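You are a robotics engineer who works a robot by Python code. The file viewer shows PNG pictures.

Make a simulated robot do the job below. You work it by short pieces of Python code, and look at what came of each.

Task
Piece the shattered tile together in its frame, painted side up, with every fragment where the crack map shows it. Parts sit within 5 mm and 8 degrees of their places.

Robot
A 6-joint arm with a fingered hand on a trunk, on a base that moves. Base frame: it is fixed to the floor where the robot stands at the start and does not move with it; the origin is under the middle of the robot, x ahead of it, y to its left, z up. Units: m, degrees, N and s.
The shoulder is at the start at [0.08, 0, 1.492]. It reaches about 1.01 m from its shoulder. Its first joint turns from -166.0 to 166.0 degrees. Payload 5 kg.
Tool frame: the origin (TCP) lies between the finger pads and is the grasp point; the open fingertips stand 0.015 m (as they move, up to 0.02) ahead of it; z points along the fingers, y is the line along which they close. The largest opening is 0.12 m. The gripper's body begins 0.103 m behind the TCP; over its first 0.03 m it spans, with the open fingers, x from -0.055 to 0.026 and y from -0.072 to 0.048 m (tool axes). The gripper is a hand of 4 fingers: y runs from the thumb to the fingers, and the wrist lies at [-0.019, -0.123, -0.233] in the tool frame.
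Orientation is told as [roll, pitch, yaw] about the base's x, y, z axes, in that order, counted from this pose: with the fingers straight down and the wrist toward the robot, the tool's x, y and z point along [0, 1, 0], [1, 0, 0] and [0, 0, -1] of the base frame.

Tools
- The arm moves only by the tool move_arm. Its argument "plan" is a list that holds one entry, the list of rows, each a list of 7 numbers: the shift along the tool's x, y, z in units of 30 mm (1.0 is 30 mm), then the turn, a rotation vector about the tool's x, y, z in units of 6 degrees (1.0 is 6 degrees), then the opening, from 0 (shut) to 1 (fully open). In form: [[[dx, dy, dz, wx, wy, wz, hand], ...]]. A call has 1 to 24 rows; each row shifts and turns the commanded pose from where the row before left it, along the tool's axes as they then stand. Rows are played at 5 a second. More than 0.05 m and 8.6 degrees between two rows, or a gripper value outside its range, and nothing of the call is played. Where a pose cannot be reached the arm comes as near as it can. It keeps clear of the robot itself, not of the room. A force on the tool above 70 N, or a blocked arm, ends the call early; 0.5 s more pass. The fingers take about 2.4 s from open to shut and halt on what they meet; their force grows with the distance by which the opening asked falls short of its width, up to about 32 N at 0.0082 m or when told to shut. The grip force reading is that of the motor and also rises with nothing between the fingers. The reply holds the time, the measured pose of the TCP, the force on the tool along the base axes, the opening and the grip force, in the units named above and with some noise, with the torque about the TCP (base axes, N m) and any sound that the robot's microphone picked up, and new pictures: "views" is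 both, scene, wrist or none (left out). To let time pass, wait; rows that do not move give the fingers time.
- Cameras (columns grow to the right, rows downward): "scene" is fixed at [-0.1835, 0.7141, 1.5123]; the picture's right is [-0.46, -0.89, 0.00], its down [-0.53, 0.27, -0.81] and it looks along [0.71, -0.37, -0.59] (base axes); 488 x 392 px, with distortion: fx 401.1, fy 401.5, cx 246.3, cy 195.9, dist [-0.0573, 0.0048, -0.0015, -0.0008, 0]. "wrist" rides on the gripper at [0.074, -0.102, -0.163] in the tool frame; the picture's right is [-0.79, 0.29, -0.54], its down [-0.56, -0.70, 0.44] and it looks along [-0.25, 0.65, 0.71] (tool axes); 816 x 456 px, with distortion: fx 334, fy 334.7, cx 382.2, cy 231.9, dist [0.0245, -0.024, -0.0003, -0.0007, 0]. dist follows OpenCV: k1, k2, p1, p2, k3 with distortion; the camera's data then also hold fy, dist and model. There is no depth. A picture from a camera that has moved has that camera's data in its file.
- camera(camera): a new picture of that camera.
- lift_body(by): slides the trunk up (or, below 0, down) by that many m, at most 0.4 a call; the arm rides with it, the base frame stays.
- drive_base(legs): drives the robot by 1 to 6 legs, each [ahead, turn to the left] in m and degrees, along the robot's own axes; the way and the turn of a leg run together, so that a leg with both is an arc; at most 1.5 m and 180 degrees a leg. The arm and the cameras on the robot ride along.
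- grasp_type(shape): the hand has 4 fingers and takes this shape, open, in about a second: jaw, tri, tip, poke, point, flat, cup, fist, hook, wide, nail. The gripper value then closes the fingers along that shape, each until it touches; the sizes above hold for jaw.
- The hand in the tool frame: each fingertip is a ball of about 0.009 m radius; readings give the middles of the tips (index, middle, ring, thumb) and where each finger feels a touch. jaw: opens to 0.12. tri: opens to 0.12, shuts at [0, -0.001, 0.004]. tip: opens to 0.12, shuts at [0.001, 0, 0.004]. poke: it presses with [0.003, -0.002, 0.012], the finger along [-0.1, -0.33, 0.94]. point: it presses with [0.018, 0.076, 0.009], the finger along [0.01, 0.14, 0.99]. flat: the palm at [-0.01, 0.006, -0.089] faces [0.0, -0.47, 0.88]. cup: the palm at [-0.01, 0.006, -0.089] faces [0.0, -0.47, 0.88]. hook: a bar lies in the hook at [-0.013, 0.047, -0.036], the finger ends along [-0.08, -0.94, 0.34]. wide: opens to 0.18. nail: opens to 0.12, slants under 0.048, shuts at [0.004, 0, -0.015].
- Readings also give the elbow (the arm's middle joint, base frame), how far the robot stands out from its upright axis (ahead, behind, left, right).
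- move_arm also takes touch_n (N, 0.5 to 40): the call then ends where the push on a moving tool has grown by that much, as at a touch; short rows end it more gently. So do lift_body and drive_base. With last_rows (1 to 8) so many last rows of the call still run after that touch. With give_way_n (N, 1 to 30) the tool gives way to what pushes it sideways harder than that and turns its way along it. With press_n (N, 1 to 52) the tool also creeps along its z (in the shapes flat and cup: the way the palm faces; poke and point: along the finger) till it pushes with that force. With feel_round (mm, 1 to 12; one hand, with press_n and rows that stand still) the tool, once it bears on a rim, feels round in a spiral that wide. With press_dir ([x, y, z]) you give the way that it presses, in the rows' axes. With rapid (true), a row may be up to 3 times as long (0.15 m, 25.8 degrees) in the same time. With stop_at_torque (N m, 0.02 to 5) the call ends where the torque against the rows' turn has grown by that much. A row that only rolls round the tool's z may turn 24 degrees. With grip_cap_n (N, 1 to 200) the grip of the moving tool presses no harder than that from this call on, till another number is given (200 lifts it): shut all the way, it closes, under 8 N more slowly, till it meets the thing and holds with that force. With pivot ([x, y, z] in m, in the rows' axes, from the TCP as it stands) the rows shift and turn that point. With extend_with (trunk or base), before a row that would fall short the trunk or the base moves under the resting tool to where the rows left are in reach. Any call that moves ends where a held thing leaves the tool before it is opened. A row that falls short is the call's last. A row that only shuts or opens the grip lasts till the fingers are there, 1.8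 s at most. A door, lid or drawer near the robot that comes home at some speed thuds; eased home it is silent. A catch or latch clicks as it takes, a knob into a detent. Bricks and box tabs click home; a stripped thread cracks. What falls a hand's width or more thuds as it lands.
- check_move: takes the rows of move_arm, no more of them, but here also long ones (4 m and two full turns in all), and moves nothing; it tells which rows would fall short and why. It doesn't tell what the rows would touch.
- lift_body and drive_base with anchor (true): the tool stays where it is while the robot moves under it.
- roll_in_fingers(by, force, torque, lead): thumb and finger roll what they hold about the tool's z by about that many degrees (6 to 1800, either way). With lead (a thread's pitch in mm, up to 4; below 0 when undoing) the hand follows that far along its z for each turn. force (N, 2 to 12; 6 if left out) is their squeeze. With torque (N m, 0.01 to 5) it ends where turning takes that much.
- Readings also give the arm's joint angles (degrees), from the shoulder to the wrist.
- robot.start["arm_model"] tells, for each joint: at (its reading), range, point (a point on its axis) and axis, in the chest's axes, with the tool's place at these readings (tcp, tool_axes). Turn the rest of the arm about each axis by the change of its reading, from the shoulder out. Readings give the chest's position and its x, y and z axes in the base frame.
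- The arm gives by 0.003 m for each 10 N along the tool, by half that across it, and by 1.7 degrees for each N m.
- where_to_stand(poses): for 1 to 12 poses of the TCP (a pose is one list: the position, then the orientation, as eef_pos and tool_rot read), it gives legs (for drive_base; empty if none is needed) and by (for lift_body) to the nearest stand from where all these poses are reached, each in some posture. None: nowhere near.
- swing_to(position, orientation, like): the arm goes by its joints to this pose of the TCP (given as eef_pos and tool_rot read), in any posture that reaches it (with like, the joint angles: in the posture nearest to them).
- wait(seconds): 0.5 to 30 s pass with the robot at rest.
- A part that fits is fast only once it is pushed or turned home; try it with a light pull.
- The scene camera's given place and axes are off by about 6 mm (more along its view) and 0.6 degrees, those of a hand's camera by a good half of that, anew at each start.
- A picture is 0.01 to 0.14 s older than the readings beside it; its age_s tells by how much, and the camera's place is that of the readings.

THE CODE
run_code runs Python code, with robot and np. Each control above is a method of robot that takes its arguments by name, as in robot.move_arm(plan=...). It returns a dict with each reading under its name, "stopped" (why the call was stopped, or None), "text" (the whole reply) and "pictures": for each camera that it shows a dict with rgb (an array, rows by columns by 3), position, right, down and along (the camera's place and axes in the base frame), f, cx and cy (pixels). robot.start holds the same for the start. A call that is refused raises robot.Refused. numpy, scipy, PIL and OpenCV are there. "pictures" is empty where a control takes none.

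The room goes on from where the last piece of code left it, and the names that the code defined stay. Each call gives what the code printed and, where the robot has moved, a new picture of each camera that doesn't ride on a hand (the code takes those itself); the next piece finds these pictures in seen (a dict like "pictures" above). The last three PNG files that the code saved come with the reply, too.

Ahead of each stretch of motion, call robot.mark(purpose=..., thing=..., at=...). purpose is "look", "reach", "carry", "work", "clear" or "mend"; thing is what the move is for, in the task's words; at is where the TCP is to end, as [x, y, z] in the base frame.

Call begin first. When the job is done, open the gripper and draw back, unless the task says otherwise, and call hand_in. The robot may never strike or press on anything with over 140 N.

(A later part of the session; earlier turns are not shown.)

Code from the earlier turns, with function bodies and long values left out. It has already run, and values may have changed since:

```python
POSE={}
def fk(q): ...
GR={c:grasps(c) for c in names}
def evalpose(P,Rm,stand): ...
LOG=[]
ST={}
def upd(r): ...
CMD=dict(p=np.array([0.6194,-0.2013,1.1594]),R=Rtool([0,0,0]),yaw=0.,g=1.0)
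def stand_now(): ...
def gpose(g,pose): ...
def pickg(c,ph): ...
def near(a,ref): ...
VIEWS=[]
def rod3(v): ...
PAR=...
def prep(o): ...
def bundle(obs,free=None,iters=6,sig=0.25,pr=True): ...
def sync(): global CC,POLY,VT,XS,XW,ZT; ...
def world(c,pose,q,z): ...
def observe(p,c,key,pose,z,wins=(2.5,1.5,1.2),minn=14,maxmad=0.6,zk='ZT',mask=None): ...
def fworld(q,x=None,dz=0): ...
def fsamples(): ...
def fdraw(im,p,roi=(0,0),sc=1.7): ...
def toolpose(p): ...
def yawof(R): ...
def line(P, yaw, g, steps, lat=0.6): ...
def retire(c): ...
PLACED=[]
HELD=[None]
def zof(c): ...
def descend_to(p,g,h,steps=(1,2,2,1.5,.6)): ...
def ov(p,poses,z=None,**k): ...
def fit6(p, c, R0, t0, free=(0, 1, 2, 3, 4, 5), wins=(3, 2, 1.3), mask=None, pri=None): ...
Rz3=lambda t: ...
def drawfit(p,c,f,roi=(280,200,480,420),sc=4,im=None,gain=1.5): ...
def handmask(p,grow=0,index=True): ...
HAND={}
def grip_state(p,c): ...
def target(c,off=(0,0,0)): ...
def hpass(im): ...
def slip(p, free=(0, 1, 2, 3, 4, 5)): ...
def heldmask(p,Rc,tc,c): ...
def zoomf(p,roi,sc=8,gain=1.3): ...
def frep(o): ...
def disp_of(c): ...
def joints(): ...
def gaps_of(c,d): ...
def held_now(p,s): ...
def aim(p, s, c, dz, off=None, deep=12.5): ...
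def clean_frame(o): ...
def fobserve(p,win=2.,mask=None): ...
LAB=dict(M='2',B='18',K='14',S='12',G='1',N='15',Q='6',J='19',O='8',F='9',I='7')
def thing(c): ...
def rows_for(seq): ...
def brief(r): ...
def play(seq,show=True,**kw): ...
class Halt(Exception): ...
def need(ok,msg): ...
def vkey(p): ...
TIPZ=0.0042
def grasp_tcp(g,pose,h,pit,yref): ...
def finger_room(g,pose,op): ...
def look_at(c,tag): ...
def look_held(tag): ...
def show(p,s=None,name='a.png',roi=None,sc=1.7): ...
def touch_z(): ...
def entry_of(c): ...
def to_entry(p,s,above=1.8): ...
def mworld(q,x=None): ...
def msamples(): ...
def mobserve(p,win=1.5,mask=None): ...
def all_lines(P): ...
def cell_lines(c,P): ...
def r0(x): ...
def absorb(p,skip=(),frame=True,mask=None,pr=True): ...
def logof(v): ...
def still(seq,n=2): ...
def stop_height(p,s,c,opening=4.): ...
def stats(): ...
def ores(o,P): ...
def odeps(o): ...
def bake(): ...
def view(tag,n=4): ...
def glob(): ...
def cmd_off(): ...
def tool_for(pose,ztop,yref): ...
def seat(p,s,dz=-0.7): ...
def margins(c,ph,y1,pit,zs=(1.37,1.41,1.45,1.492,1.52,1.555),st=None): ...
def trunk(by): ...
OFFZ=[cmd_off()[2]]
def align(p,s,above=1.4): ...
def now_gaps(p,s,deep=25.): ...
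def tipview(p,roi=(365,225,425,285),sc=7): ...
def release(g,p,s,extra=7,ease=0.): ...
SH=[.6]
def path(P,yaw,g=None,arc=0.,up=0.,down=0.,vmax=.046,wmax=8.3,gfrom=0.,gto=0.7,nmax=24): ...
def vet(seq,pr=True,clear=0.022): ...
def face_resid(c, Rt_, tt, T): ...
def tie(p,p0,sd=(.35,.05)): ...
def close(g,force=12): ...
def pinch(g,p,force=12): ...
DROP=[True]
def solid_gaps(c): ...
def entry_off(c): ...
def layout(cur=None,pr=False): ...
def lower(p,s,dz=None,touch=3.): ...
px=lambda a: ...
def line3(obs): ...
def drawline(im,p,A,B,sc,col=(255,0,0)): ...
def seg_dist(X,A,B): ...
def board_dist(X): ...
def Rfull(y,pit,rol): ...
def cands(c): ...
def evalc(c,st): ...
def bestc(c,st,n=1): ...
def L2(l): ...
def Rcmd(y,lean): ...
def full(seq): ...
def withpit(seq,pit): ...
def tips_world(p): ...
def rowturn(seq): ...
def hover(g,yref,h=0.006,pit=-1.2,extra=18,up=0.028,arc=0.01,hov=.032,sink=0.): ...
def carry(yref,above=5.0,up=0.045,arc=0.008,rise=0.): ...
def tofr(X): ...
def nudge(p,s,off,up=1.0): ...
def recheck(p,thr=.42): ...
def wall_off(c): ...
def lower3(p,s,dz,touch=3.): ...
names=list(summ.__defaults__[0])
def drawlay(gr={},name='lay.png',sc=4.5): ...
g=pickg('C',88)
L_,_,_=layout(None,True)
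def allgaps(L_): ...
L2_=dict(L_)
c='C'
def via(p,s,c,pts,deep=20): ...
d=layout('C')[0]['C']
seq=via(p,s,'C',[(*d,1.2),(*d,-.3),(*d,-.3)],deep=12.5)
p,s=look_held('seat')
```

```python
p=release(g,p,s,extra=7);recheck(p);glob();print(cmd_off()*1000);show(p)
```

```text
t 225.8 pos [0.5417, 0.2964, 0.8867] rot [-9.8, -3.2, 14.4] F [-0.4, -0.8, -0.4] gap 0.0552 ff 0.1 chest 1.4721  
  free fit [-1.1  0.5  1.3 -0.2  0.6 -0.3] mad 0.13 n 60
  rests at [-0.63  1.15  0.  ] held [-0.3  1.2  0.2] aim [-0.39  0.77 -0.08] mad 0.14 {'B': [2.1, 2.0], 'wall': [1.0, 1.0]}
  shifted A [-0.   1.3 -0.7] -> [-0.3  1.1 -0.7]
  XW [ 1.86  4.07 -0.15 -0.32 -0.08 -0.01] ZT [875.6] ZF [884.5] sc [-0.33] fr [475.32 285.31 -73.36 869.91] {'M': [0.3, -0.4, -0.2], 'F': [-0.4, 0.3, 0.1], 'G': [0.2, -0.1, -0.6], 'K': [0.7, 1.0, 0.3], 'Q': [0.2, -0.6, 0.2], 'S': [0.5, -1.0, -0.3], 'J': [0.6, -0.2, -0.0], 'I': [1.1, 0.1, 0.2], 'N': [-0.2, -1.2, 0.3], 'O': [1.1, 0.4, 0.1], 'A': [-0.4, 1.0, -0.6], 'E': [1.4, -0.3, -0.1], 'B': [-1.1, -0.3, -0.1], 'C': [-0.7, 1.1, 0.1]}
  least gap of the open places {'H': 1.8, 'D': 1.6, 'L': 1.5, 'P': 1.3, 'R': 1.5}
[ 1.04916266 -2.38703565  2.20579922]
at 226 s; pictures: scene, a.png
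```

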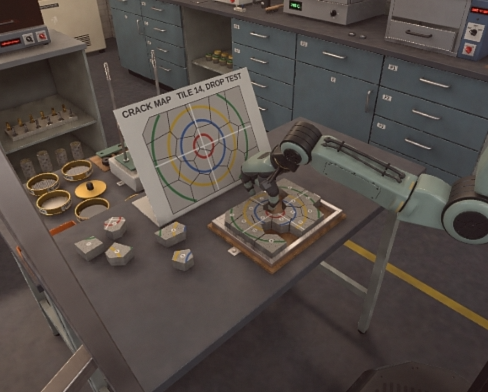

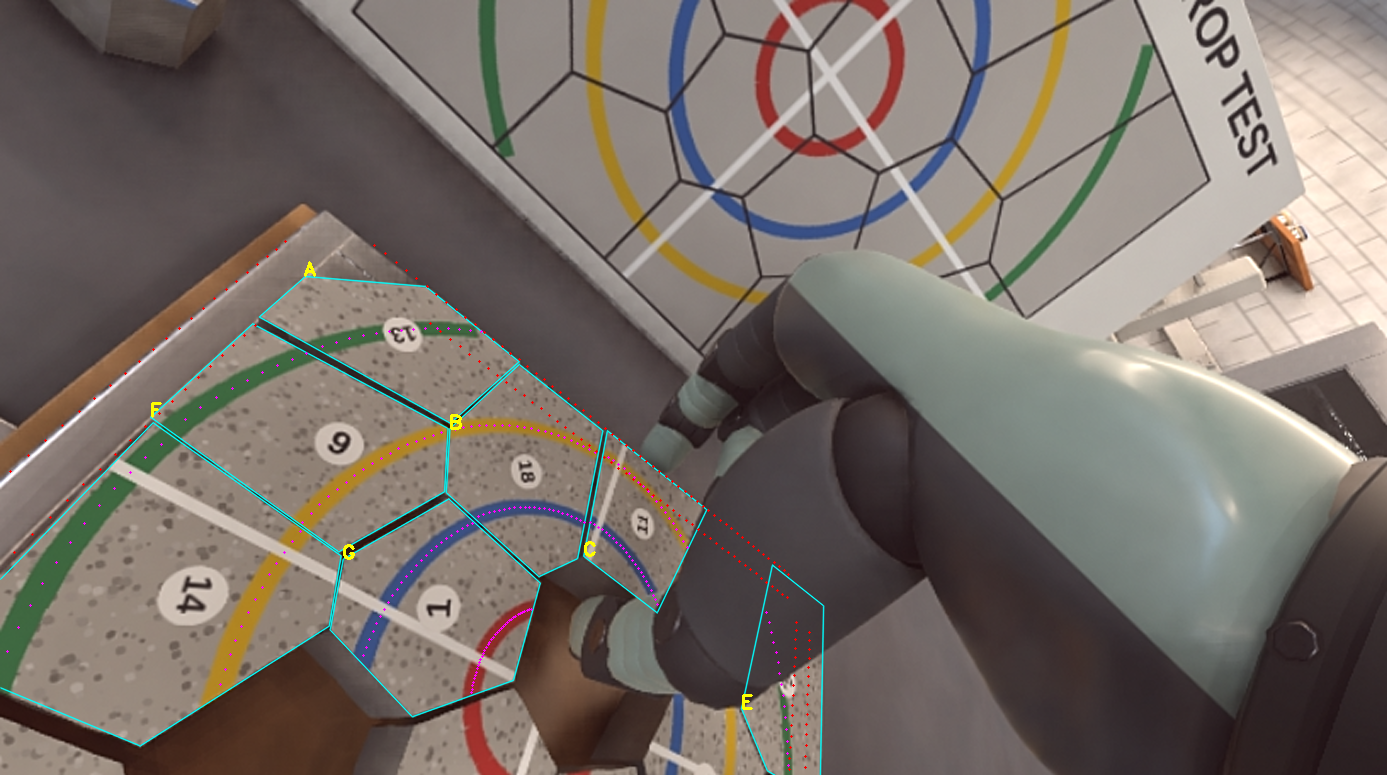

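```python
OFFZ[0]=.0015;DROP[0]=True;SH[0]=.4
for gg in sorted(GR['L'],key=lambda x:x['cost'])[:8]: print({k:(np.round(v,1) if k!='c' else v) for k,v in gg.items()})
g=pickg('L',132)
try:
    p=hover(g,-32,h=.0038,pit=[-3,0],up=.028,arc=.006)
except Halt as e:
    print('HALT',e);p=VIEWS[-1]
brief(ST['r']);show(p);print(POSE['L'],cmd_off()*1000)
```

```text
{'c': 'L', 'ph': np.int64(58), 'mid': array([-3.5,  1.9]), 'w': np.float64(41.3), 'an': np.float64(15.1), 'off': np.float64(1.7), 'mg': np.float64(9.2), 'cost': np.float64(1.8), 'ed': array([3, 0])}
{'c': 'L', 'ph': np.int64(58), 'mid': array([-2.7,  1.4]), 'w': np.float64(41.8), 'an': np.float64(15.1), 'off': np.float64(0.7), 'mg': np.float64(8.2), 'cost': np.float64(1.8), 'ed': array([3, 0])}
{'c': 'L', 'ph': np.int64(58), 'mid': array([-4.4,  2.4]), 'w': np.float64(40.7), 'an': np.float64(15.1), 'off': np.float64(2.7), 'mg': np.float64(10.3), 'cost': np.float64(2.0), 'ed': array([3, 0])}
{'c': 'L', 'ph': np.int64(58), 'mid': array([-1.8,  0.8]), 'w': np.float64(42.3), 'an': np.float64(15.1), 'off': np.float64(0.3), 'mg': np.float64(7.2), 'cost': np.float64(2.1), 'ed': array([3, 0])}
{'c': 'L', 'ph': np.int64(132), 'mid': array([-2. , -2.2]), 'w': np.float64(37.5), 'an': np.float64(17.5), 'off': np.float64(0.4), 'mg': np.float64(9.4), 'cost': np.float64(2.2), 'ed': array([4, 1])}
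{'c': 'L', 'ph': np.int64(132), 'mid': array([-2.8, -2.9]), 'w': np.float64(36.9), 'an': np.float64(17.5), 'off': np.float64(1.4), 'mg': np.float64(10.4), 'cost': np.float64(2.3), 'ed': array([4, 1])}
{'c': 'L', 'ph': np.int64(132), 'mid': array([-1.3, -1.6]), 'w': np.float64(38.1), 'an': np.float64(17.5), 'off': np.float64(0.6), 'mg': np.float64(8.3), 'cost': np.float64(2.3), 'ed': array([4, 1])}
{'c': 'L', 'ph': np.int64(56), 'mid': array([-3.4,  2.1]), 'w': np.float64(41.3), 'an': np.float64(16.9), 'off': np.float64(1.7), 'mg': np.float64(8.2), 'cost': np.float64(2.4), 'ed': array([3, 0])}
  rows 10 joint margin 18.8 board 0.060 | every row is in reach
  hoverL [ 0.01  1.24 -0.35 -0.   -0.03 -0.05] [('D', 64, 0.16), ('H', 54, 0.14), ('L', 37, 0.16), ('P', 29, 0.22), ('Q', 30, 0.14), ('R', 56, 0.21), ('frame', 14, 0.09), ('map', 332, 0.13)]
  t 228.2 pos [0.4492, 0.5517, 0.91] rot [0.1, -2.9, -31.7] F [0.0, -0.2, -0.4] gap 0.0553 ff 0.1 chest 1.4722  
[0.44837687 0.5481692  3.4217921 ] [ 0.37776224 -0.91939743 -0.27161436]
at 228 s; pictures: scene, a.png
```

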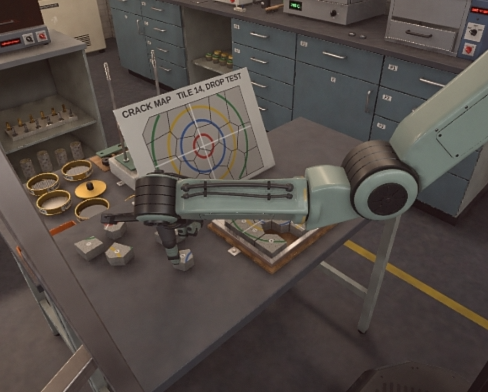

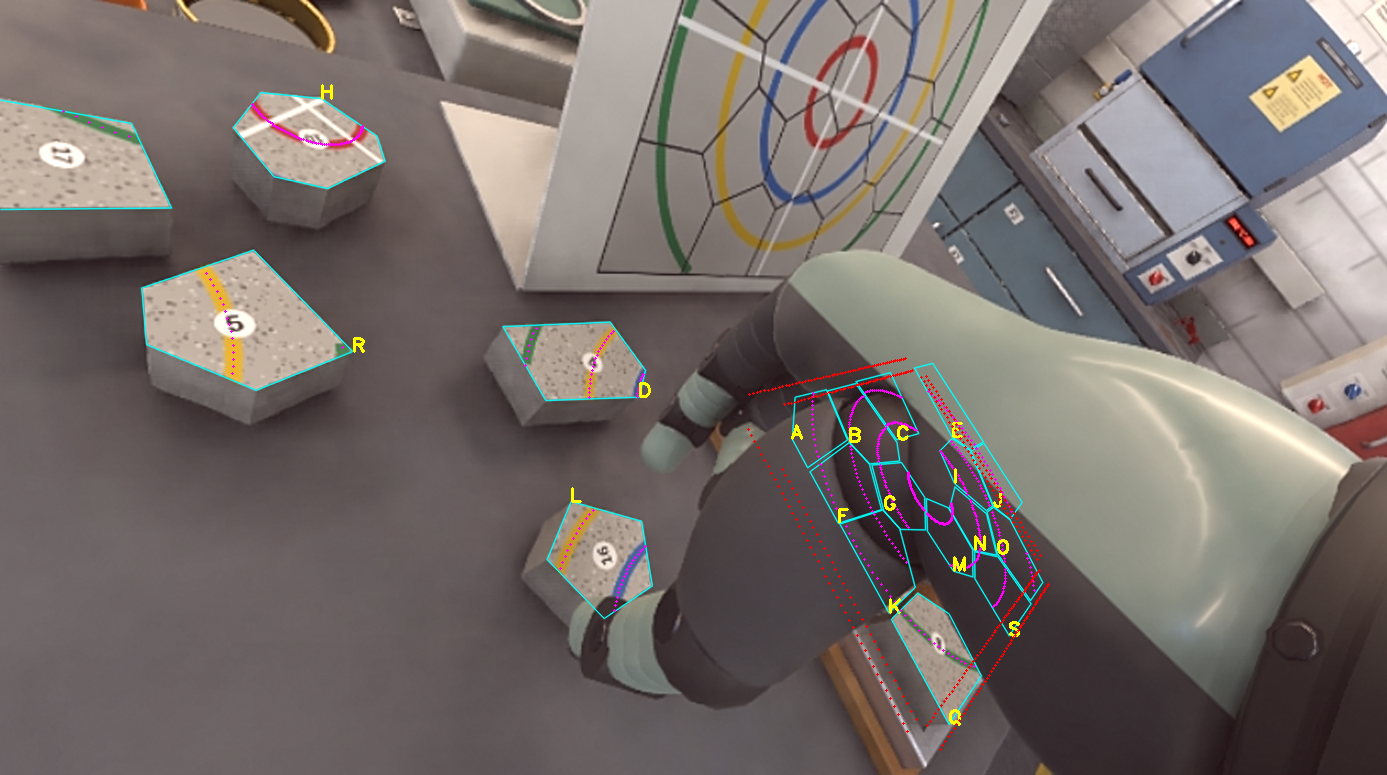

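```python
LAB.update(R='5',P='17',H='10')
try:
    p=pinch(g,p)
except Halt as e:
    print('HALT',e);p=VIEWS[-1]
brief(ST['r']);show(p,roi=(250,180,520,430),sc=3.5);print(cmd_off()*1000)
```

```text
atL [-0.58 -0.02  0.13  0.06  0.02  0.01] [('D', 64, 0.17), ('H', 54, 0.13), ('L', 34, 0.15), ('P', 25, 0.21), ('R', 56, 0.18), ('map', 290, 0.14)]
  grasp error mm [ 0.4 -1.4  1.4]
  t 231.1 pos [0.4495, 0.5511, 0.8758] rot [-0.1, -2.9, -32.2] F [-0.8, 0.5, -0.4] gap 0.0361 ff 11.1 chest 1.4721 [[-0.0008, 0.0184, 0.0045], None, None, [-0.002, -0.02, 0.0039]] 
in hand L moved [ 0.15 -0.47  0.02] mad 0.15 n 27 top centre in tool [-4.1  0.7 -0.8] tips under top [5.3 4. ]
  t 231.1 pos [0.4495, 0.5511, 0.8758] rot [-0.1, -2.9, -32.2] F [-0.8, 0.5, -0.4] gap 0.0361 ff 11.1 chest 1.4721 [[-0.0008, 0.0184, 0.0045], None, None, [-0.002, -0.02, 0.0039]] 
[ 0.88090256 -1.96764415  1.05965099]
at 231 s; pictures: scene, a.png
```

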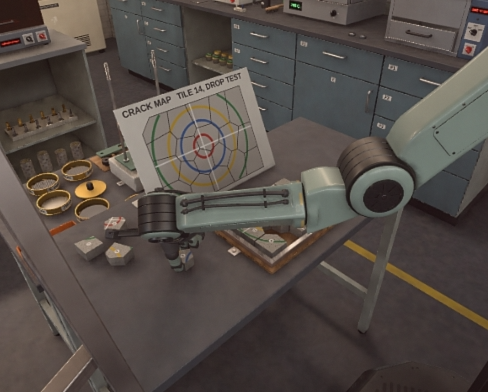

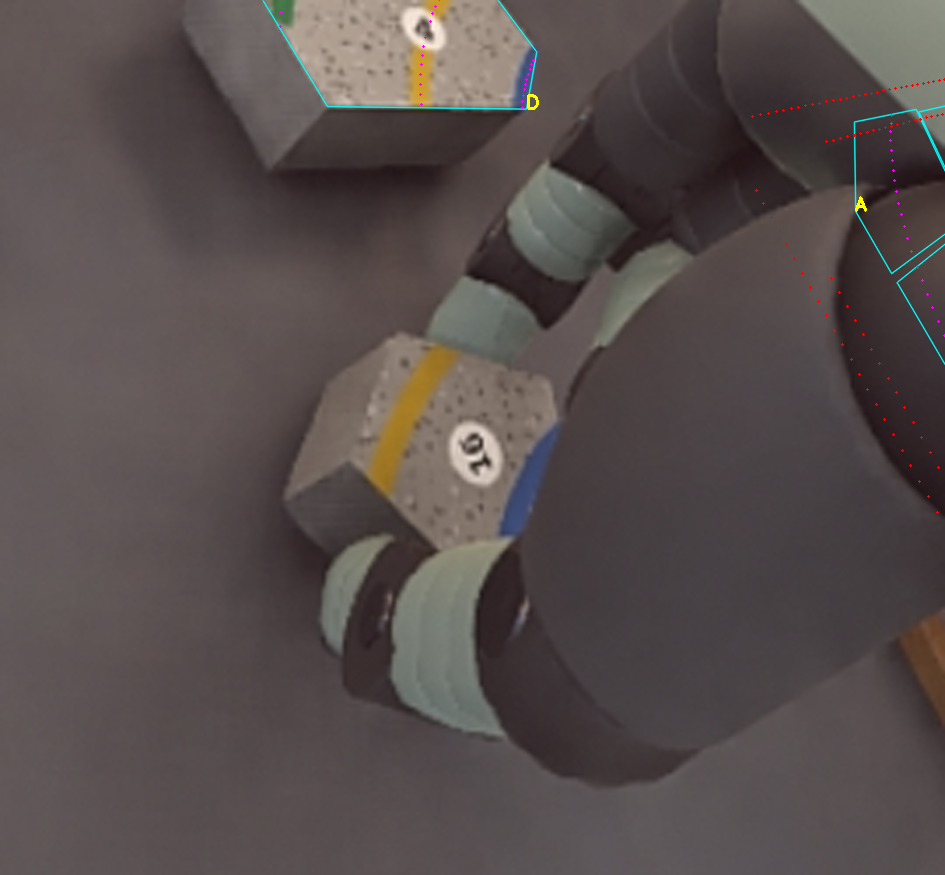

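```python
c='L';print(entry_off(c),gaps_of(c,entry_off(c)),layout(c)[0][c])
try:
    p,s=carry(59,above=5.5)
    aim(p,s,c,0,entry_off(c),25);stop_height(p,s,c);print(now_gaps(p,s));show(p,s)
except Halt as e:
    print('HALT',e)
brief(ST['r']);print(cmd_off()*1000)
```

```text
[ 0.2663113  -0.63264532  0.01916422] {'G': [2.1, 1.8], 'K': [1.9, 2.0], 'Q': [1.6, 1.5], 'M': [1.5, 1.6]} [ 0.0700004  -0.21586061 -0.00267944]
  rows 16 joint margin 19.2 board 0.060 | every row is in reach
  preL slip [-0.92  1.2   1.17  0.7   0.24  0.52] rms 0.034 [ 0.23 -0.65 -0.59  0.08 -0.11  0.04] [('D', 64, 0.1), ('H', 53, 0.15), ('I', 14, 0.13), ('K', 20, 0.2), ('P', 54, 0.2), ('Q', 49, 0.24), ('R', 56, 0.12), ('S', 25, 0.22), ('frame', 99, 0.17), ('map', 149, 0.18)]
  held: off by [-0.96 -0.62] mm 0.6 deg; top 28.7 over seat; tilt [0.4 0.1]
  tips under top [3.3 4.4] must stop 14.4 mm above seat ('K', 'I')
(array([-0. ,  0.5, -0.6]), {'G': [1.0, 1.0], 'K': [0.8, 1.4], 'Q': [2.2, 1.8], 'M': [1.8, 1.6]}, 'dz 28.7')
  t 234.5 pos [0.4267, 0.3343, 0.9132] rot [-0.1, -3.2, 58.3] F [0.4, 0.8, -1.0] gap 0.0321 ff 12.1 chest 1.4722 [[-0.0012, 0.0197, 0.0047], None, None, [-0.002, -0.0179, 0.0032]] 
[ 0.76074618 -1.0477422   1.80006278]
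at 235 s; pictures: scene, a.png
```

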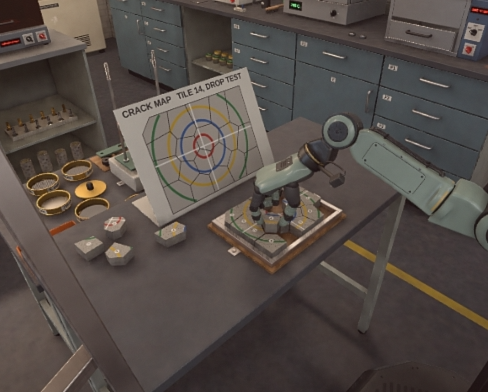

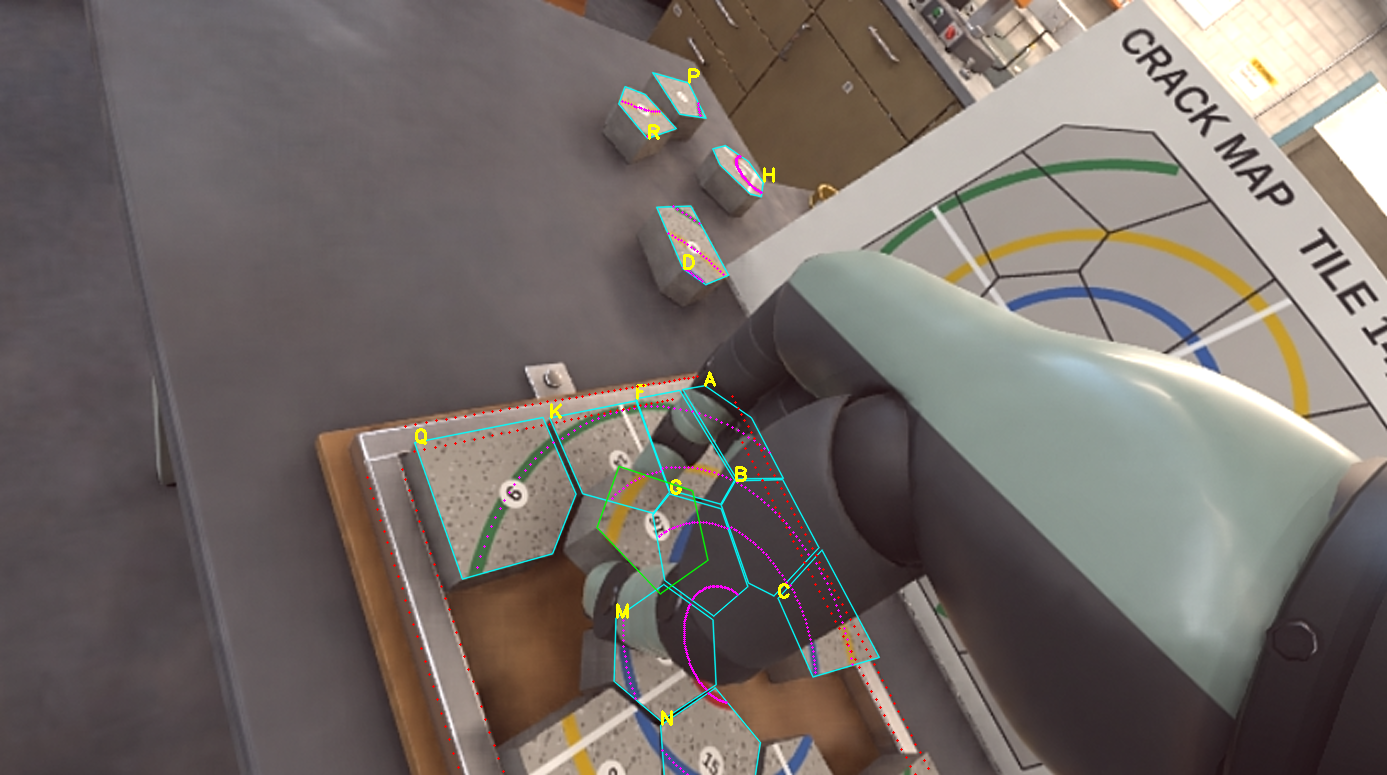

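```python
p,s=look_held('pre2');print(now_gaps(p,s));print(p['tips'],HAND['p']['tips'])
s3=slip(p,(0,1,5));print(s3['tool'].round(2),s3['rms'])
show(p,s,roi=(310,240,450,380),sc=7)
```

```text
pre2L slip [-0.92  1.2   1.17  0.7   0.23  0.52] rms 0.034 [ 0.23 -0.65 -0.58  0.08 -0.11  0.04] [('D', 64, 0.11), ('H', 53, 0.16), ('I', 14, 0.13), ('K', 20, 0.2), ('P', 54, 0.19), ('Q', 49, 0.21), ('R', 56, 0.12), ('S', 25, 0.2), ('frame', 99, 0.17), ('map', 149, 0.18)]
(array([-0. ,  0.5, -0.6]), {'G': [1.0, 1.0], 'K': [0.9, 1.4], 'Q': [2.2, 1.8], 'M': [1.8, 1.6]}, 'dz 28.7')
[[ 0.0009  0.0261  0.0046]
 [-0.0104 -0.0043 -0.0685]
 [-0.0319 -0.0062 -0.0786]
 [ 0.     -0.0261  0.0029]] [[ 0.0007  0.0261  0.0045]
 [-0.0115 -0.0054 -0.058 ]
 [-0.0324 -0.0076 -0.0675]
 [ 0.0002 -0.0265  0.0032]]
[-0.42  0.49  0.02  0.   -0.01  0.2 ] 0.03616240892466022
at 235 s; pictures: a.png
```

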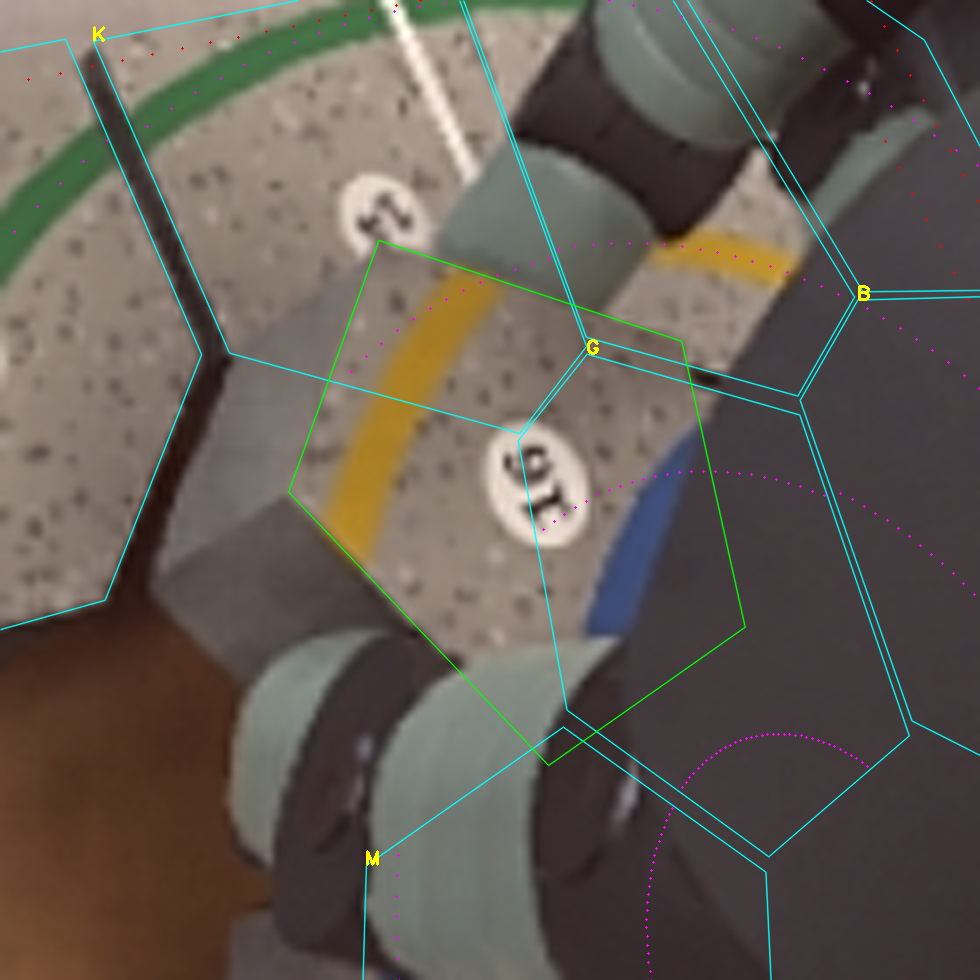

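```python
_slip0=slip
def slip(p,free=None):
    a=_slip0(p)
    if free is not None: return _slip0(p,free)
    if abs(a['tool'][2])<.5: return a
    b=_slip0(p,(0,1,5));w=.5 if b['rms']<a['rms']*1.12 else 1.;x=a['x']*w+b['x']*(1-w)
    return dict(x=x,Rc=HAND['Rc']@rod3(np.radians(x[3:])),tc=HAND['tc']+HAND['Rc']@x[:3]/1000,rms=a['rms'],tool=np.r_[HAND['Rt']@x[:3],HAND['Rt']@x[3:]])
s=slip(p);print(s['tool'].round(2),now_gaps(p,s));stop_height(p,s,'L');print(entry_of('L'))
p,s=lower(p,s,dz=14.2,touch=2.5);show(p,s,roi=(250,200,500,430),sc=4)
```

```text
[-0.67  0.84  0.6   0.35  0.11  0.36] (array([-0. ,  0.2, -0.4]), {'G': [1.3, 1.3], 'K': [1.1, 1.5], 'Q': [2.0, 1.7], 'M': [1.8, 1.7]}, 'dz 29.2')
  tips under top [3.8 5. ] must stop 14.9 mm above seat ('K', 'I')
25.0
  tips under top [3.8 5. ] must stop 14.9 mm above seat ('K', 'I')
  entry [ 0.3 -0.6  0. ] {'G': [2.1, 1.8], 'K': [1.9, 2.0], 'Q': [1.6, 1.5], 'M': [1.5, 1.6]} final [ 0.1 -0.2 -0. ] {'G': [1.8, 1.5], 'K': [1.5, 1.7], 'Q': [1.7, 1.6], 'M': [1.6, 1.7]}
  held: off by [-0.67 -0.52] mm 0.45 deg; top 29.2 over seat; tilt [ 0.1 -0.2]
  held: off by [-0.34 -0.19] mm 0.43 deg; top 29.2 over seat; tilt [ 0.1 -0.2]
  t 237.3 pos [0.4226, 0.3343, 0.9] rot [-0.1, -3.1, 58.8] F [0.5, 0.4, 0.9] gap 0.0321 ff 12.4 chest 1.4721 [[-0.0007, 0.021, 0.0064], None, None, [-0.0021, -0.0188, 0.0041]] STOP stopped in row 11: the force on the tool changed by as much as was asked; the commanded pose now lies on the row's line, as far along as the tool got
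  downL slip [-0.68  0.78  0.5   0.27  0.19  0.31] rms 0.032 [-0.18 -0.24 -0.39  0.07 -0.04 -0.06] [('C', 18, 0.21), ('D', 64, 0.13), ('H', 52, 0.14), ('I', 14, 0.24), ('K', 17, 0.1), ('P', 54, 0.12), ('Q', 43, 0.19), ('R', 56, 0.16), ('S', 26, 0.21), ('frame', 94, 0.17), ('map', 158, 0.16)]
  held: off by [ 0.76 -0.23] mm -0.15 deg; top 16.4 over seat; tilt [ 0.2 -0.2]
  now (array([-0.4, -0.9,  0.1]), {'G': [2.6, 2.3], 'K': [1.5, 1.6], 'Q': [0.9, 0.8], 'M': [2.1, 2.3]}, 'dz 16.4')
at 237 s; pictures: scene, a.png
```

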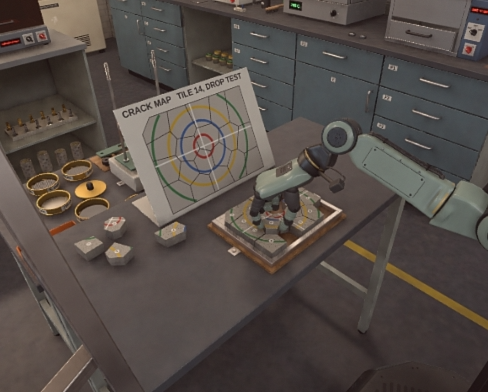

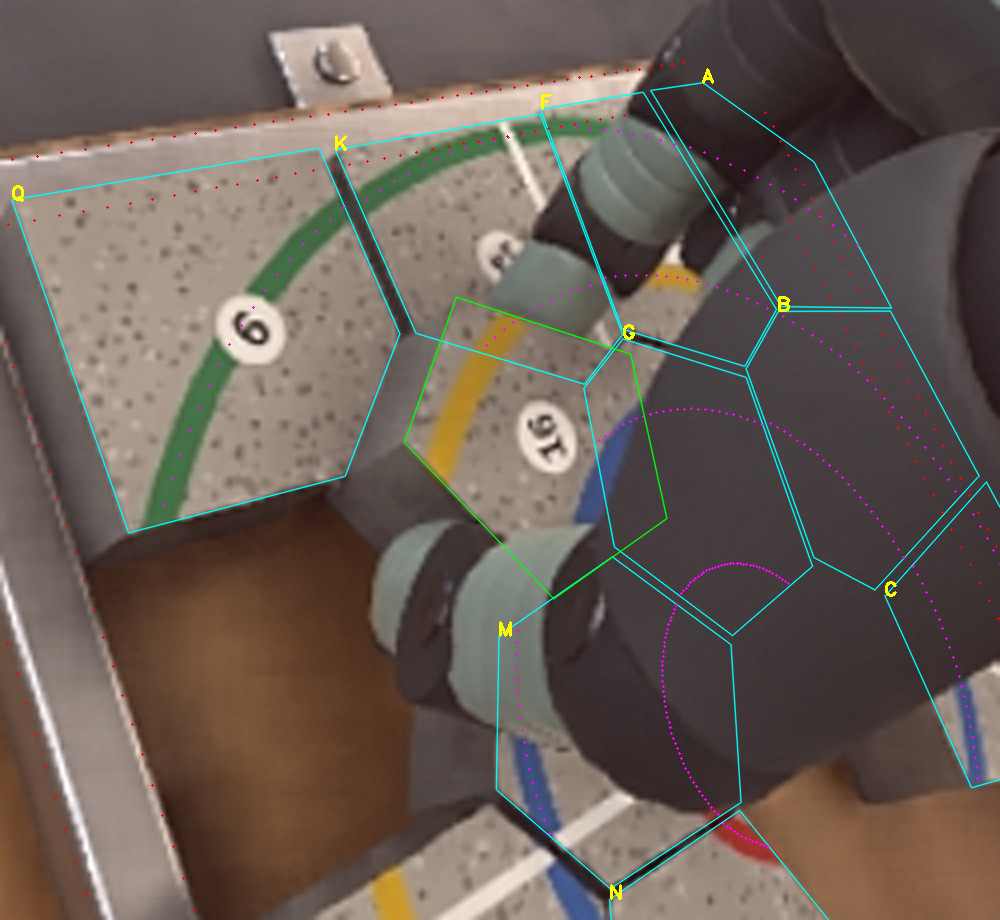

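```python
try:
    p=release(g,p,s,extra=6,ease=.9);recheck(p);glob()
except Halt as e:
    print('HALT',e);p=VIEWS[-1]
print(cmd_off()*1000);show(p,roi=(200,190,520,456),sc=3.5)
```

```text
t 238.6 pos [0.4245, 0.3343, 0.9019] rot [0.0, -3.1, 58.9] F [-0.4, 0.3, 0.1] gap 0.0438 ff 0.1 chest 1.4721  
  free fit [-0.5 -0.3  0.7  0.5  0.2  0.1] mad 0.12 n 30
  rests at [ 1.83 -0.71 -0.01] held [-0.4 -0.9  0.1] aim [ 0.07 -0.22 -0.  ] mad 0.16 {'G': [1.7, 1.4], 'K': [3.2, 3.4], 'Q': [2.6, 2.5], 'M': [-0.1, 0.0]}
  XW [ 1.84  4.04 -0.25 -0.31 -0.07 -0.  ] ZT [875.7] ZF [884.6] sc [-0.33] fr [475.3  285.32 -73.36 869.99] {'M': [0.3, -0.4, -0.2], 'F': [-0.4, 0.3, 0.1], 'G': [0.2, -0.1, -0.6], 'K': [0.8, 1.0, 0.3], 'Q': [0.2, -0.6, 0.2], 'S': [0.5, -1.0, -0.2], 'J': [0.6, -0.2, -0.0], 'I': [1.1, 0.1, 0.2], 'N': [-0.2, -1.2, 0.4], 'O': [1.1, 0.4, 0.1], 'A': [-0.4, 1.0, -0.6], 'E': [1.4, -0.3, -0.1], 'B': [-1.1, -0.3, -0.1], 'C': [-0.6, 1.1, 0.0], 'L': [1.9, -0.7, 0.0]}
  least gap of the open places {'H': 1.8, 'D': 1.6, 'P': 1.3, 'R': 1.1}
[ 1.87233835 -0.45248627  0.192803  ]
at 239 s; pictures: scene, a.png
```

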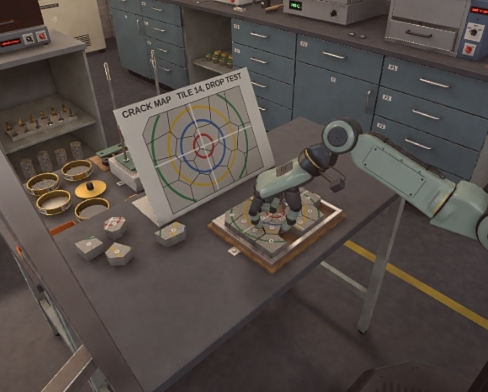

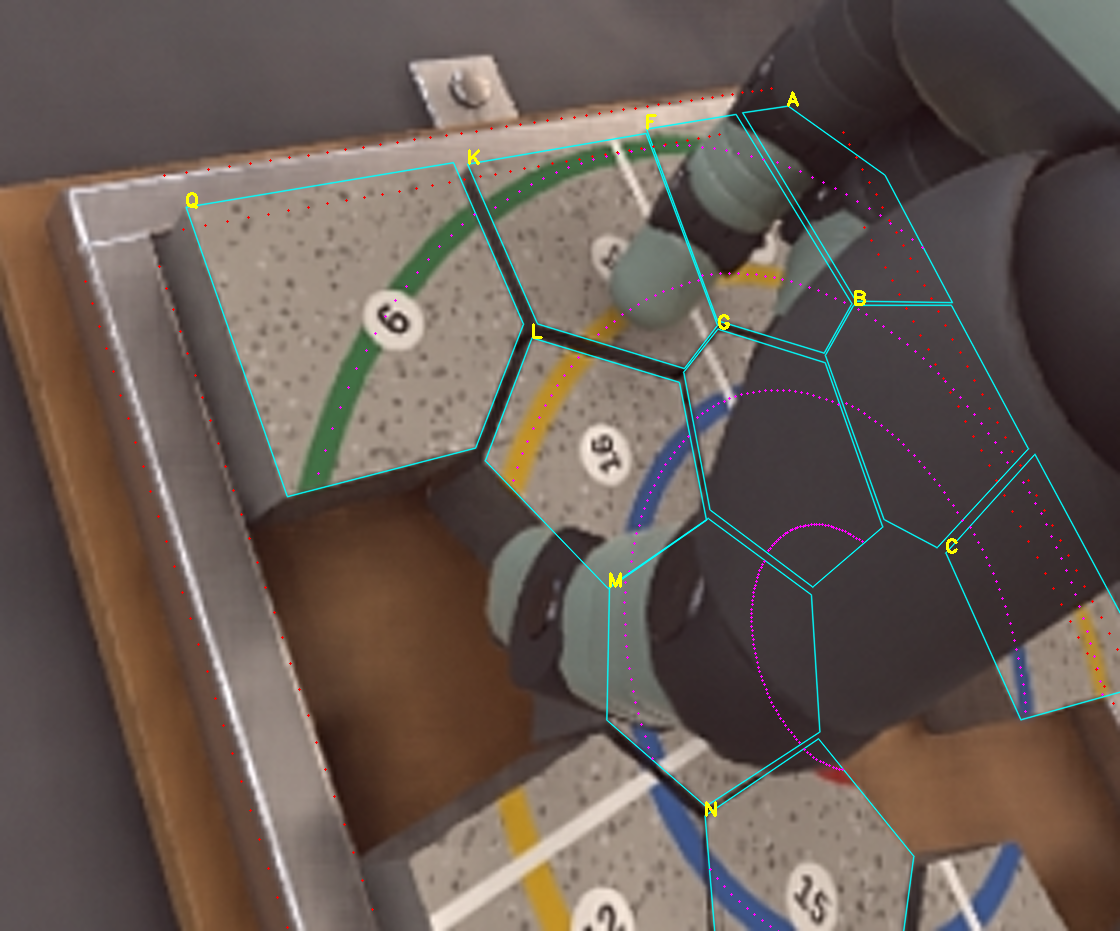

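```python
st=stand_now()[:3]
def chk(c,ph,yp,yq,pit,zp,zq,h=.0035):
    g_=pickg(c,ph);P,y=grasp_tcp(g_,POSE[c],h,L2(pit),yp);Rm=Rcmd(y,pit)
    out=[]
    for dz,dt in ((0,0),(.032,0),(.1,.07),(.2,.17),(.3,.27)):
        a=evalpose((P+[0,0,dz])[None],Rm,(*st,zp+dt));out.append((round(a[0][0],1),round(a[1][0],3)))
    T=target(c);y2=near(np.degrees(T[2])+ph,yq);P2=np.r_[gpose(g_,T),.8846-h]-Rcmd(y2,pit)[0]@np.array([-.0002,-.0012,TIPZ]);o2=[]
    for dz in (.012,.03,.06,.1,.2,.3):
        a=evalpose((P2+[0,0,dz])[None],Rcmd(y2,pit),(*st,zq));o2.append((round(a[0][0],1),round(a[1][0],3)))
    print(c,ph,pit,'room',finger_room(g_,POSE[c],g_['w']+18),'\n  pick',round(y),[tuple(map(float,o)) for o in out],'\n  place',round(y2),[tuple(map(float,o)) for o in o2])
chk('R',358,40,-75,[-1,20],1.42,1.557)
chk('R',358,40,-75,[-1,15],1.42,1.557)
chk('P',172,14,99,[-3,20],1.31,1.557)
chk('H',228,14,155,[-3,0],1.27,1.557)
chk('D',94,119,21,[1,0],1.37,1.37)
chk('D',94,119,21,[1,-10],1.42,1.42)
```

```text
R 358 [-1, 20] room (np.float64(-0.6090612501662331), 'P') 
  pick 40 [(14.7, 0.055), (21.7, 0.061), (21.3, 0.072), (21.3, 0.098), (21.3, 0.134)] 
  place -75 [(13.1, 0.252), (10.7, 0.255), (6.9, 0.264), (2.0, 0.28), (-9.3, 0.32), (-18.8, 0.332)]
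R 358 [-1, 15] room (np.float64(-0.6090612501662331), 'P') 
  pick 40 [(15.6, 0.065), (22.3, 0.068), (21.9, 0.08), (21.9, 0.105), (21.9, 0.138)] 
  place -75 [(10.6, 0.251), (8.2, 0.255), (4.3, 0.264), (-0.8, 0.279), (-12.4, 0.32), (-21.9, 0.325)]
P 172 [-3, 20] room (np.float64(10.673624091320551), 'R') 
  pick 14 [(11.3, 0.038), (16.6, 0.043), (16.3, 0.055), (16.3, 0.073), (16.3, 0.092)] 
  place 99 [(9.3, 0.19), (6.6, 0.197), (2.4, 0.209), (-2.7, 0.225), (-13.8, 0.265), (-22.4, 0.305)]
H 228 [-3, 0] room (np.float64(19.740405048202387), 'R') 
  pick 14 [(6.7, 0.037), (11.1, 0.035), (10.9, 0.03), (10.9, 0.035), (10.9, 0.096)] 
  place 155 [(5.0, 0.106), (7.6, 0.113), (1.6, 0.125), (-5.1, 0.141), (-18.4, 0.2), (-28.5, 0.251)]
D 94 [1, 0] room (np.float64(45.98940329508678), 'R') 
  pick 119 [(9.1, 0.041), (15.4, 0.054), (15.1, 0.081), (15.1, 0.121), (15.1, 0.164)] 
  place 21 [(27.1, 0.084), (24.2, 0.092), (19.2, 0.104), (12.6, 0.12), (-3.4, 0.16), (-17.2, 0.2)]
D 94 [1, -10] room (np.float64(45.98940329508678), 'R') 
  pick 119 [(19.2, 0.044), (25.1, 0.057), (24.8, 0.084), (24.8, 0.124), (24.8, 0.164)] 
  place 21 [(35.2, 0.084), (32.3, 0.092), (27.4, 0.104), (20.9, 0.12), (4.8, 0.16), (-10.0, 0.2)]
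at 239 s; pictures: none, as the robot has not moved
```

```python
OFFZ[0]=.0008;g=pickg('P',172)
try:
    p=hover(g,14,h=.0035,pit=[-3,20],up=.028,arc=0.,sink=.162)
except Halt as e:
    print('HALT',e);p=VIEWS[-1]
brief(ST['r']);show(p);print(POSE['P'],cmd_off()*1000)
```

```text
rows 12 joint margin 16.7 board 0.056 | every row is in reach
  trunk 1.4721 -> 1.3136 [0.5844, 0.7305, 0.9113] 
  hoverP [ 0.11 -0.7  -0.84 -0.08  0.05  0.03] [('P', 31, 0.19), ('R', 18, 0.19)]
  t 244.0 pos [0.5844, 0.7305, 0.9113] rot [20.5, -2.9, 13.6] F [0.3, 0.1, 1.0] gap 0.0602 ff 0.0 chest 1.3136  
[0.58528981 0.72993253 3.52009997] [ 1.95175378 -0.72842121 -2.60024825]
at 244 s; pictures: scene, a.png
```

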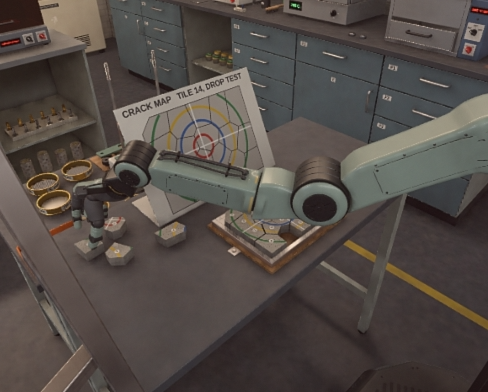

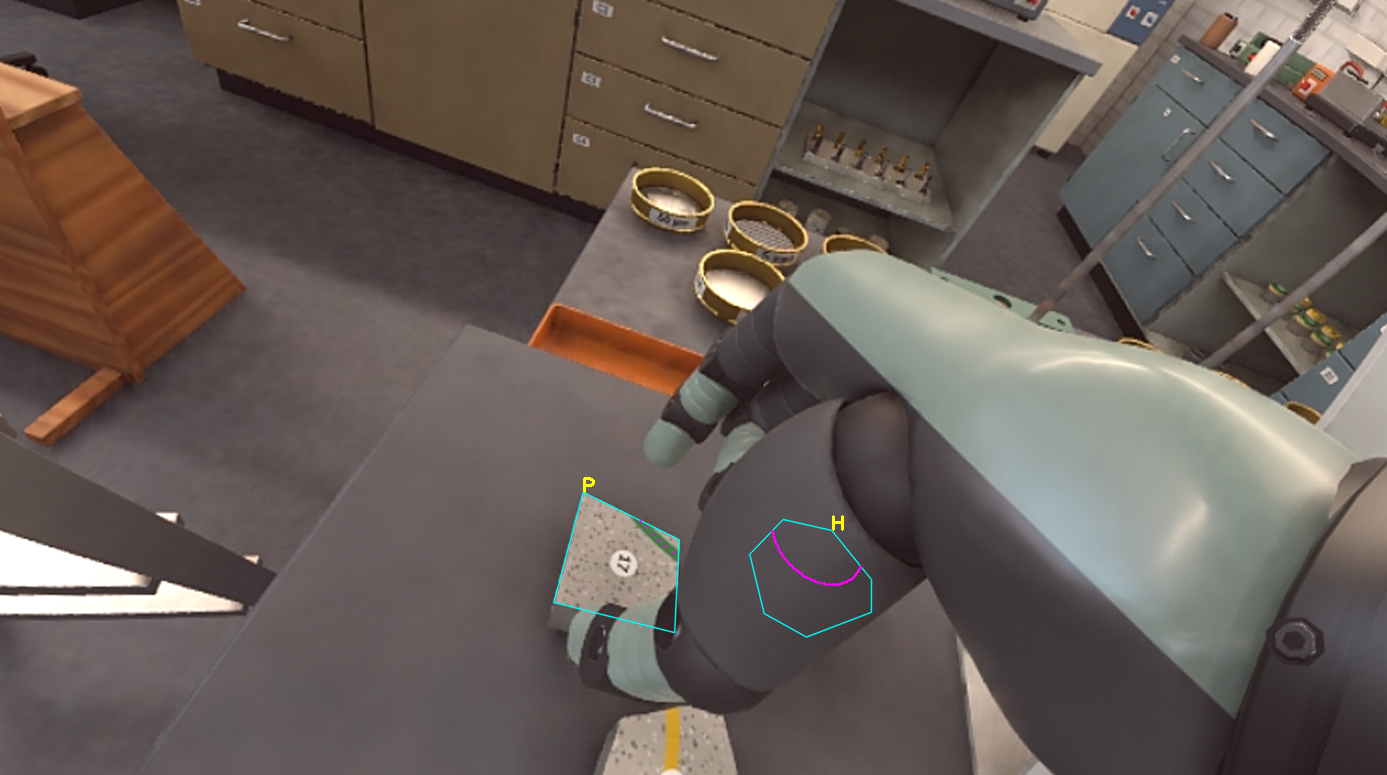

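```python
try:
    p=pinch(g,p)
except Halt as e:
    print('HALT',e);p=VIEWS[-1]
brief(ST['r']);show(p,roi=(250,180,520,430),sc=3.5);print(cmd_off()*1000)
```

```text
atP [-0.45 -1.71 -0.06 -0.11  0.02 -0.08] [('P', 40, 0.14)]
  grasp error mm [-0.1  0.   0.3]
  t 246.9 pos [0.5865, 0.7287, 0.8753] rot [20.4, -2.9, 13.5] F [0.1, 0.0, -0.5] gap 0.0394 ff 12.9 chest 1.3136 [[0.0014, 0.0201, 0.0046], None, None, [0.0003, -0.023, 0.004]] 
in hand P moved [-0.05  0.16  0.02] mad 0.17 n 32 top centre in tool [ 2.4 -0.7  0.8] tips under top [3.5 2.3]
  t 246.9 pos [0.5865, 0.7287, 0.8753] rot [20.4, -2.9, 13.5] F [0.1, 0.0, -0.5] gap 0.0394 ff 12.9 chest 1.3136 [[0.0014, 0.0201, 0.0046], None, None, [0.0003, -0.023, 0.004]] 
[ 1.99171136 -0.59511617 -1.95592822]
at 247 s; pictures: scene, a.png
```

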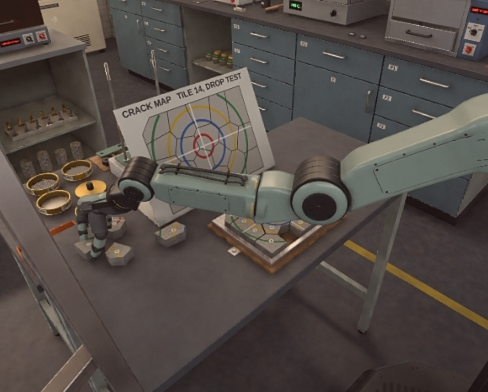

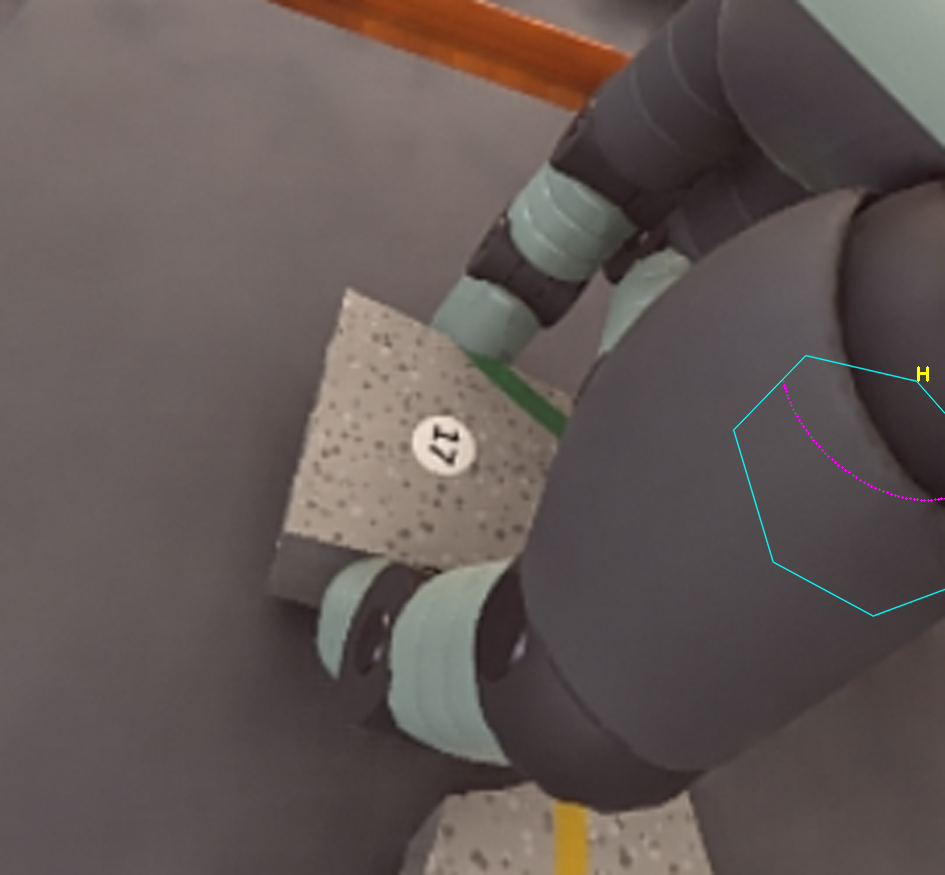

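```python
def trunk(by):
    z0=ST['r']['chest position'][2];r=upd(robot.lift_body(by=float(by)));CMD['p']=CMD['p']+[0,0,r['chest position'][2]-z0];LOG.append((dict(CMD),r));print('  trunk',z0,'->',r['chest position'][2],r['eef_pos'],r['stopped'] or '');need(not r['stopped'],'trunk');return r
def precarry(yref,above,rise):
    c=HELD[0];P,y=tool_for(target(c,entry_off(c)),PAR['ZF'][0]/1000+(25+above)/1000,yref);keep=CMD['p'].copy();CMD['p']=keep+[0,0,rise]
    seq=full(path(P,y,up=0,down=.014,arc=0));CMD['p']=keep;st=stand_now()
    mg,cl,q,E=evalpose(np.array([s[0] for s in seq]),Rcmd(np.array([s[1] for s in seq]),np.array([s[3] for s in seq])),(*st[:3],st[3]+rise));print(len(seq),mg.round(0),cl.round(2));return mg.min()>2 and cl.min()>.025
c='P';print(entry_off(c),gaps_of(c,entry_off(c)),layout(c)[0][c],gaps_of(c,layout(c)[0][c]))
if precarry(99,8.5,.243):
  try:
    p,s=carry(99,above=8.5,rise=.243)
    aim(p,s,c,0,entry_off(c),25);stop_height(p,s,c);print(now_gaps(p,s));show(p,s)
  except Halt as e:
    print('HALT',e)
  brief(ST['r']);print(cmd_off()*1000)
```

```text
[ 1.18710076 -1.09920883  0.09373628] {'J': [2.5, 2.4], 'O': [1.9, 1.9], 'wall': [1.0, 1.1, 0.7, 0.8]} [ 0.43037356 -0.31868658  0.09728673] {'J': [1.6, 1.6], 'O': [1.0, 1.0], 'wall': [1.8, 1.9, 1.5, 1.6]}
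15 [19. 31. 39. 45. 49. 45. 40. 35. 30. 25. 19. 14.  9.  5.  6.] [0.09 0.07 0.06 0.06 0.07 0.08 0.09 0.11 0.12 0.13 0.15 0.17 0.18 0.2
 0.2 ]
  trunk 1.3136 -> 1.5514 [0.5861, 0.7287, 1.1172] 
  rows 17 joint margin 4.3 board 0.054 | every row is in reach
  preP slip [ 0.14 -0.12  0.47 -0.5  -0.12  0.06] rms 0.028 [ 1.09 -0.01 -1.6   0.18  0.   -0.02] [('D', 17, 0.21), ('E', 29, 0.22), ('H', 46, 0.15), ('K', 22, 0.18), ('L', 22, 0.12), ('Q', 72, 0.2), ('R', 56, 0.12), ('S', 52, 0.2), ('frame', 132, 0.18), ('map', 115, 0.2)]
  held: off by [-0.94 -2.43] mm 0.37 deg; top 35.8 over seat; tilt [-0.3 -1.2]
  tips under top [2.9 4.5] must stop 14.0 mm above seat ('O', 'I')
(array([-0.9,  0.5, -0.3]), {'J': [0.6, 0.8], 'O': [-0.6, -0.3], 'wall': [2.8, 2.5, 2.9, 2.7]}, 'dz 35.8')
  t 253.9 pos [0.4415, 0.1745, 0.9205] rot [20.0, -3.5, 98.4] F [0.7, 0.8, -1.4] gap 0.0387 ff 12.3 chest 1.5514 [[0.0011, 0.02, 0.0054], None, None, [0.002, -0.0226, 0.0046]] 
[-0.07566898 -2.31550163 -4.62251187]
at 254 s; pictures: scene, a.png
```

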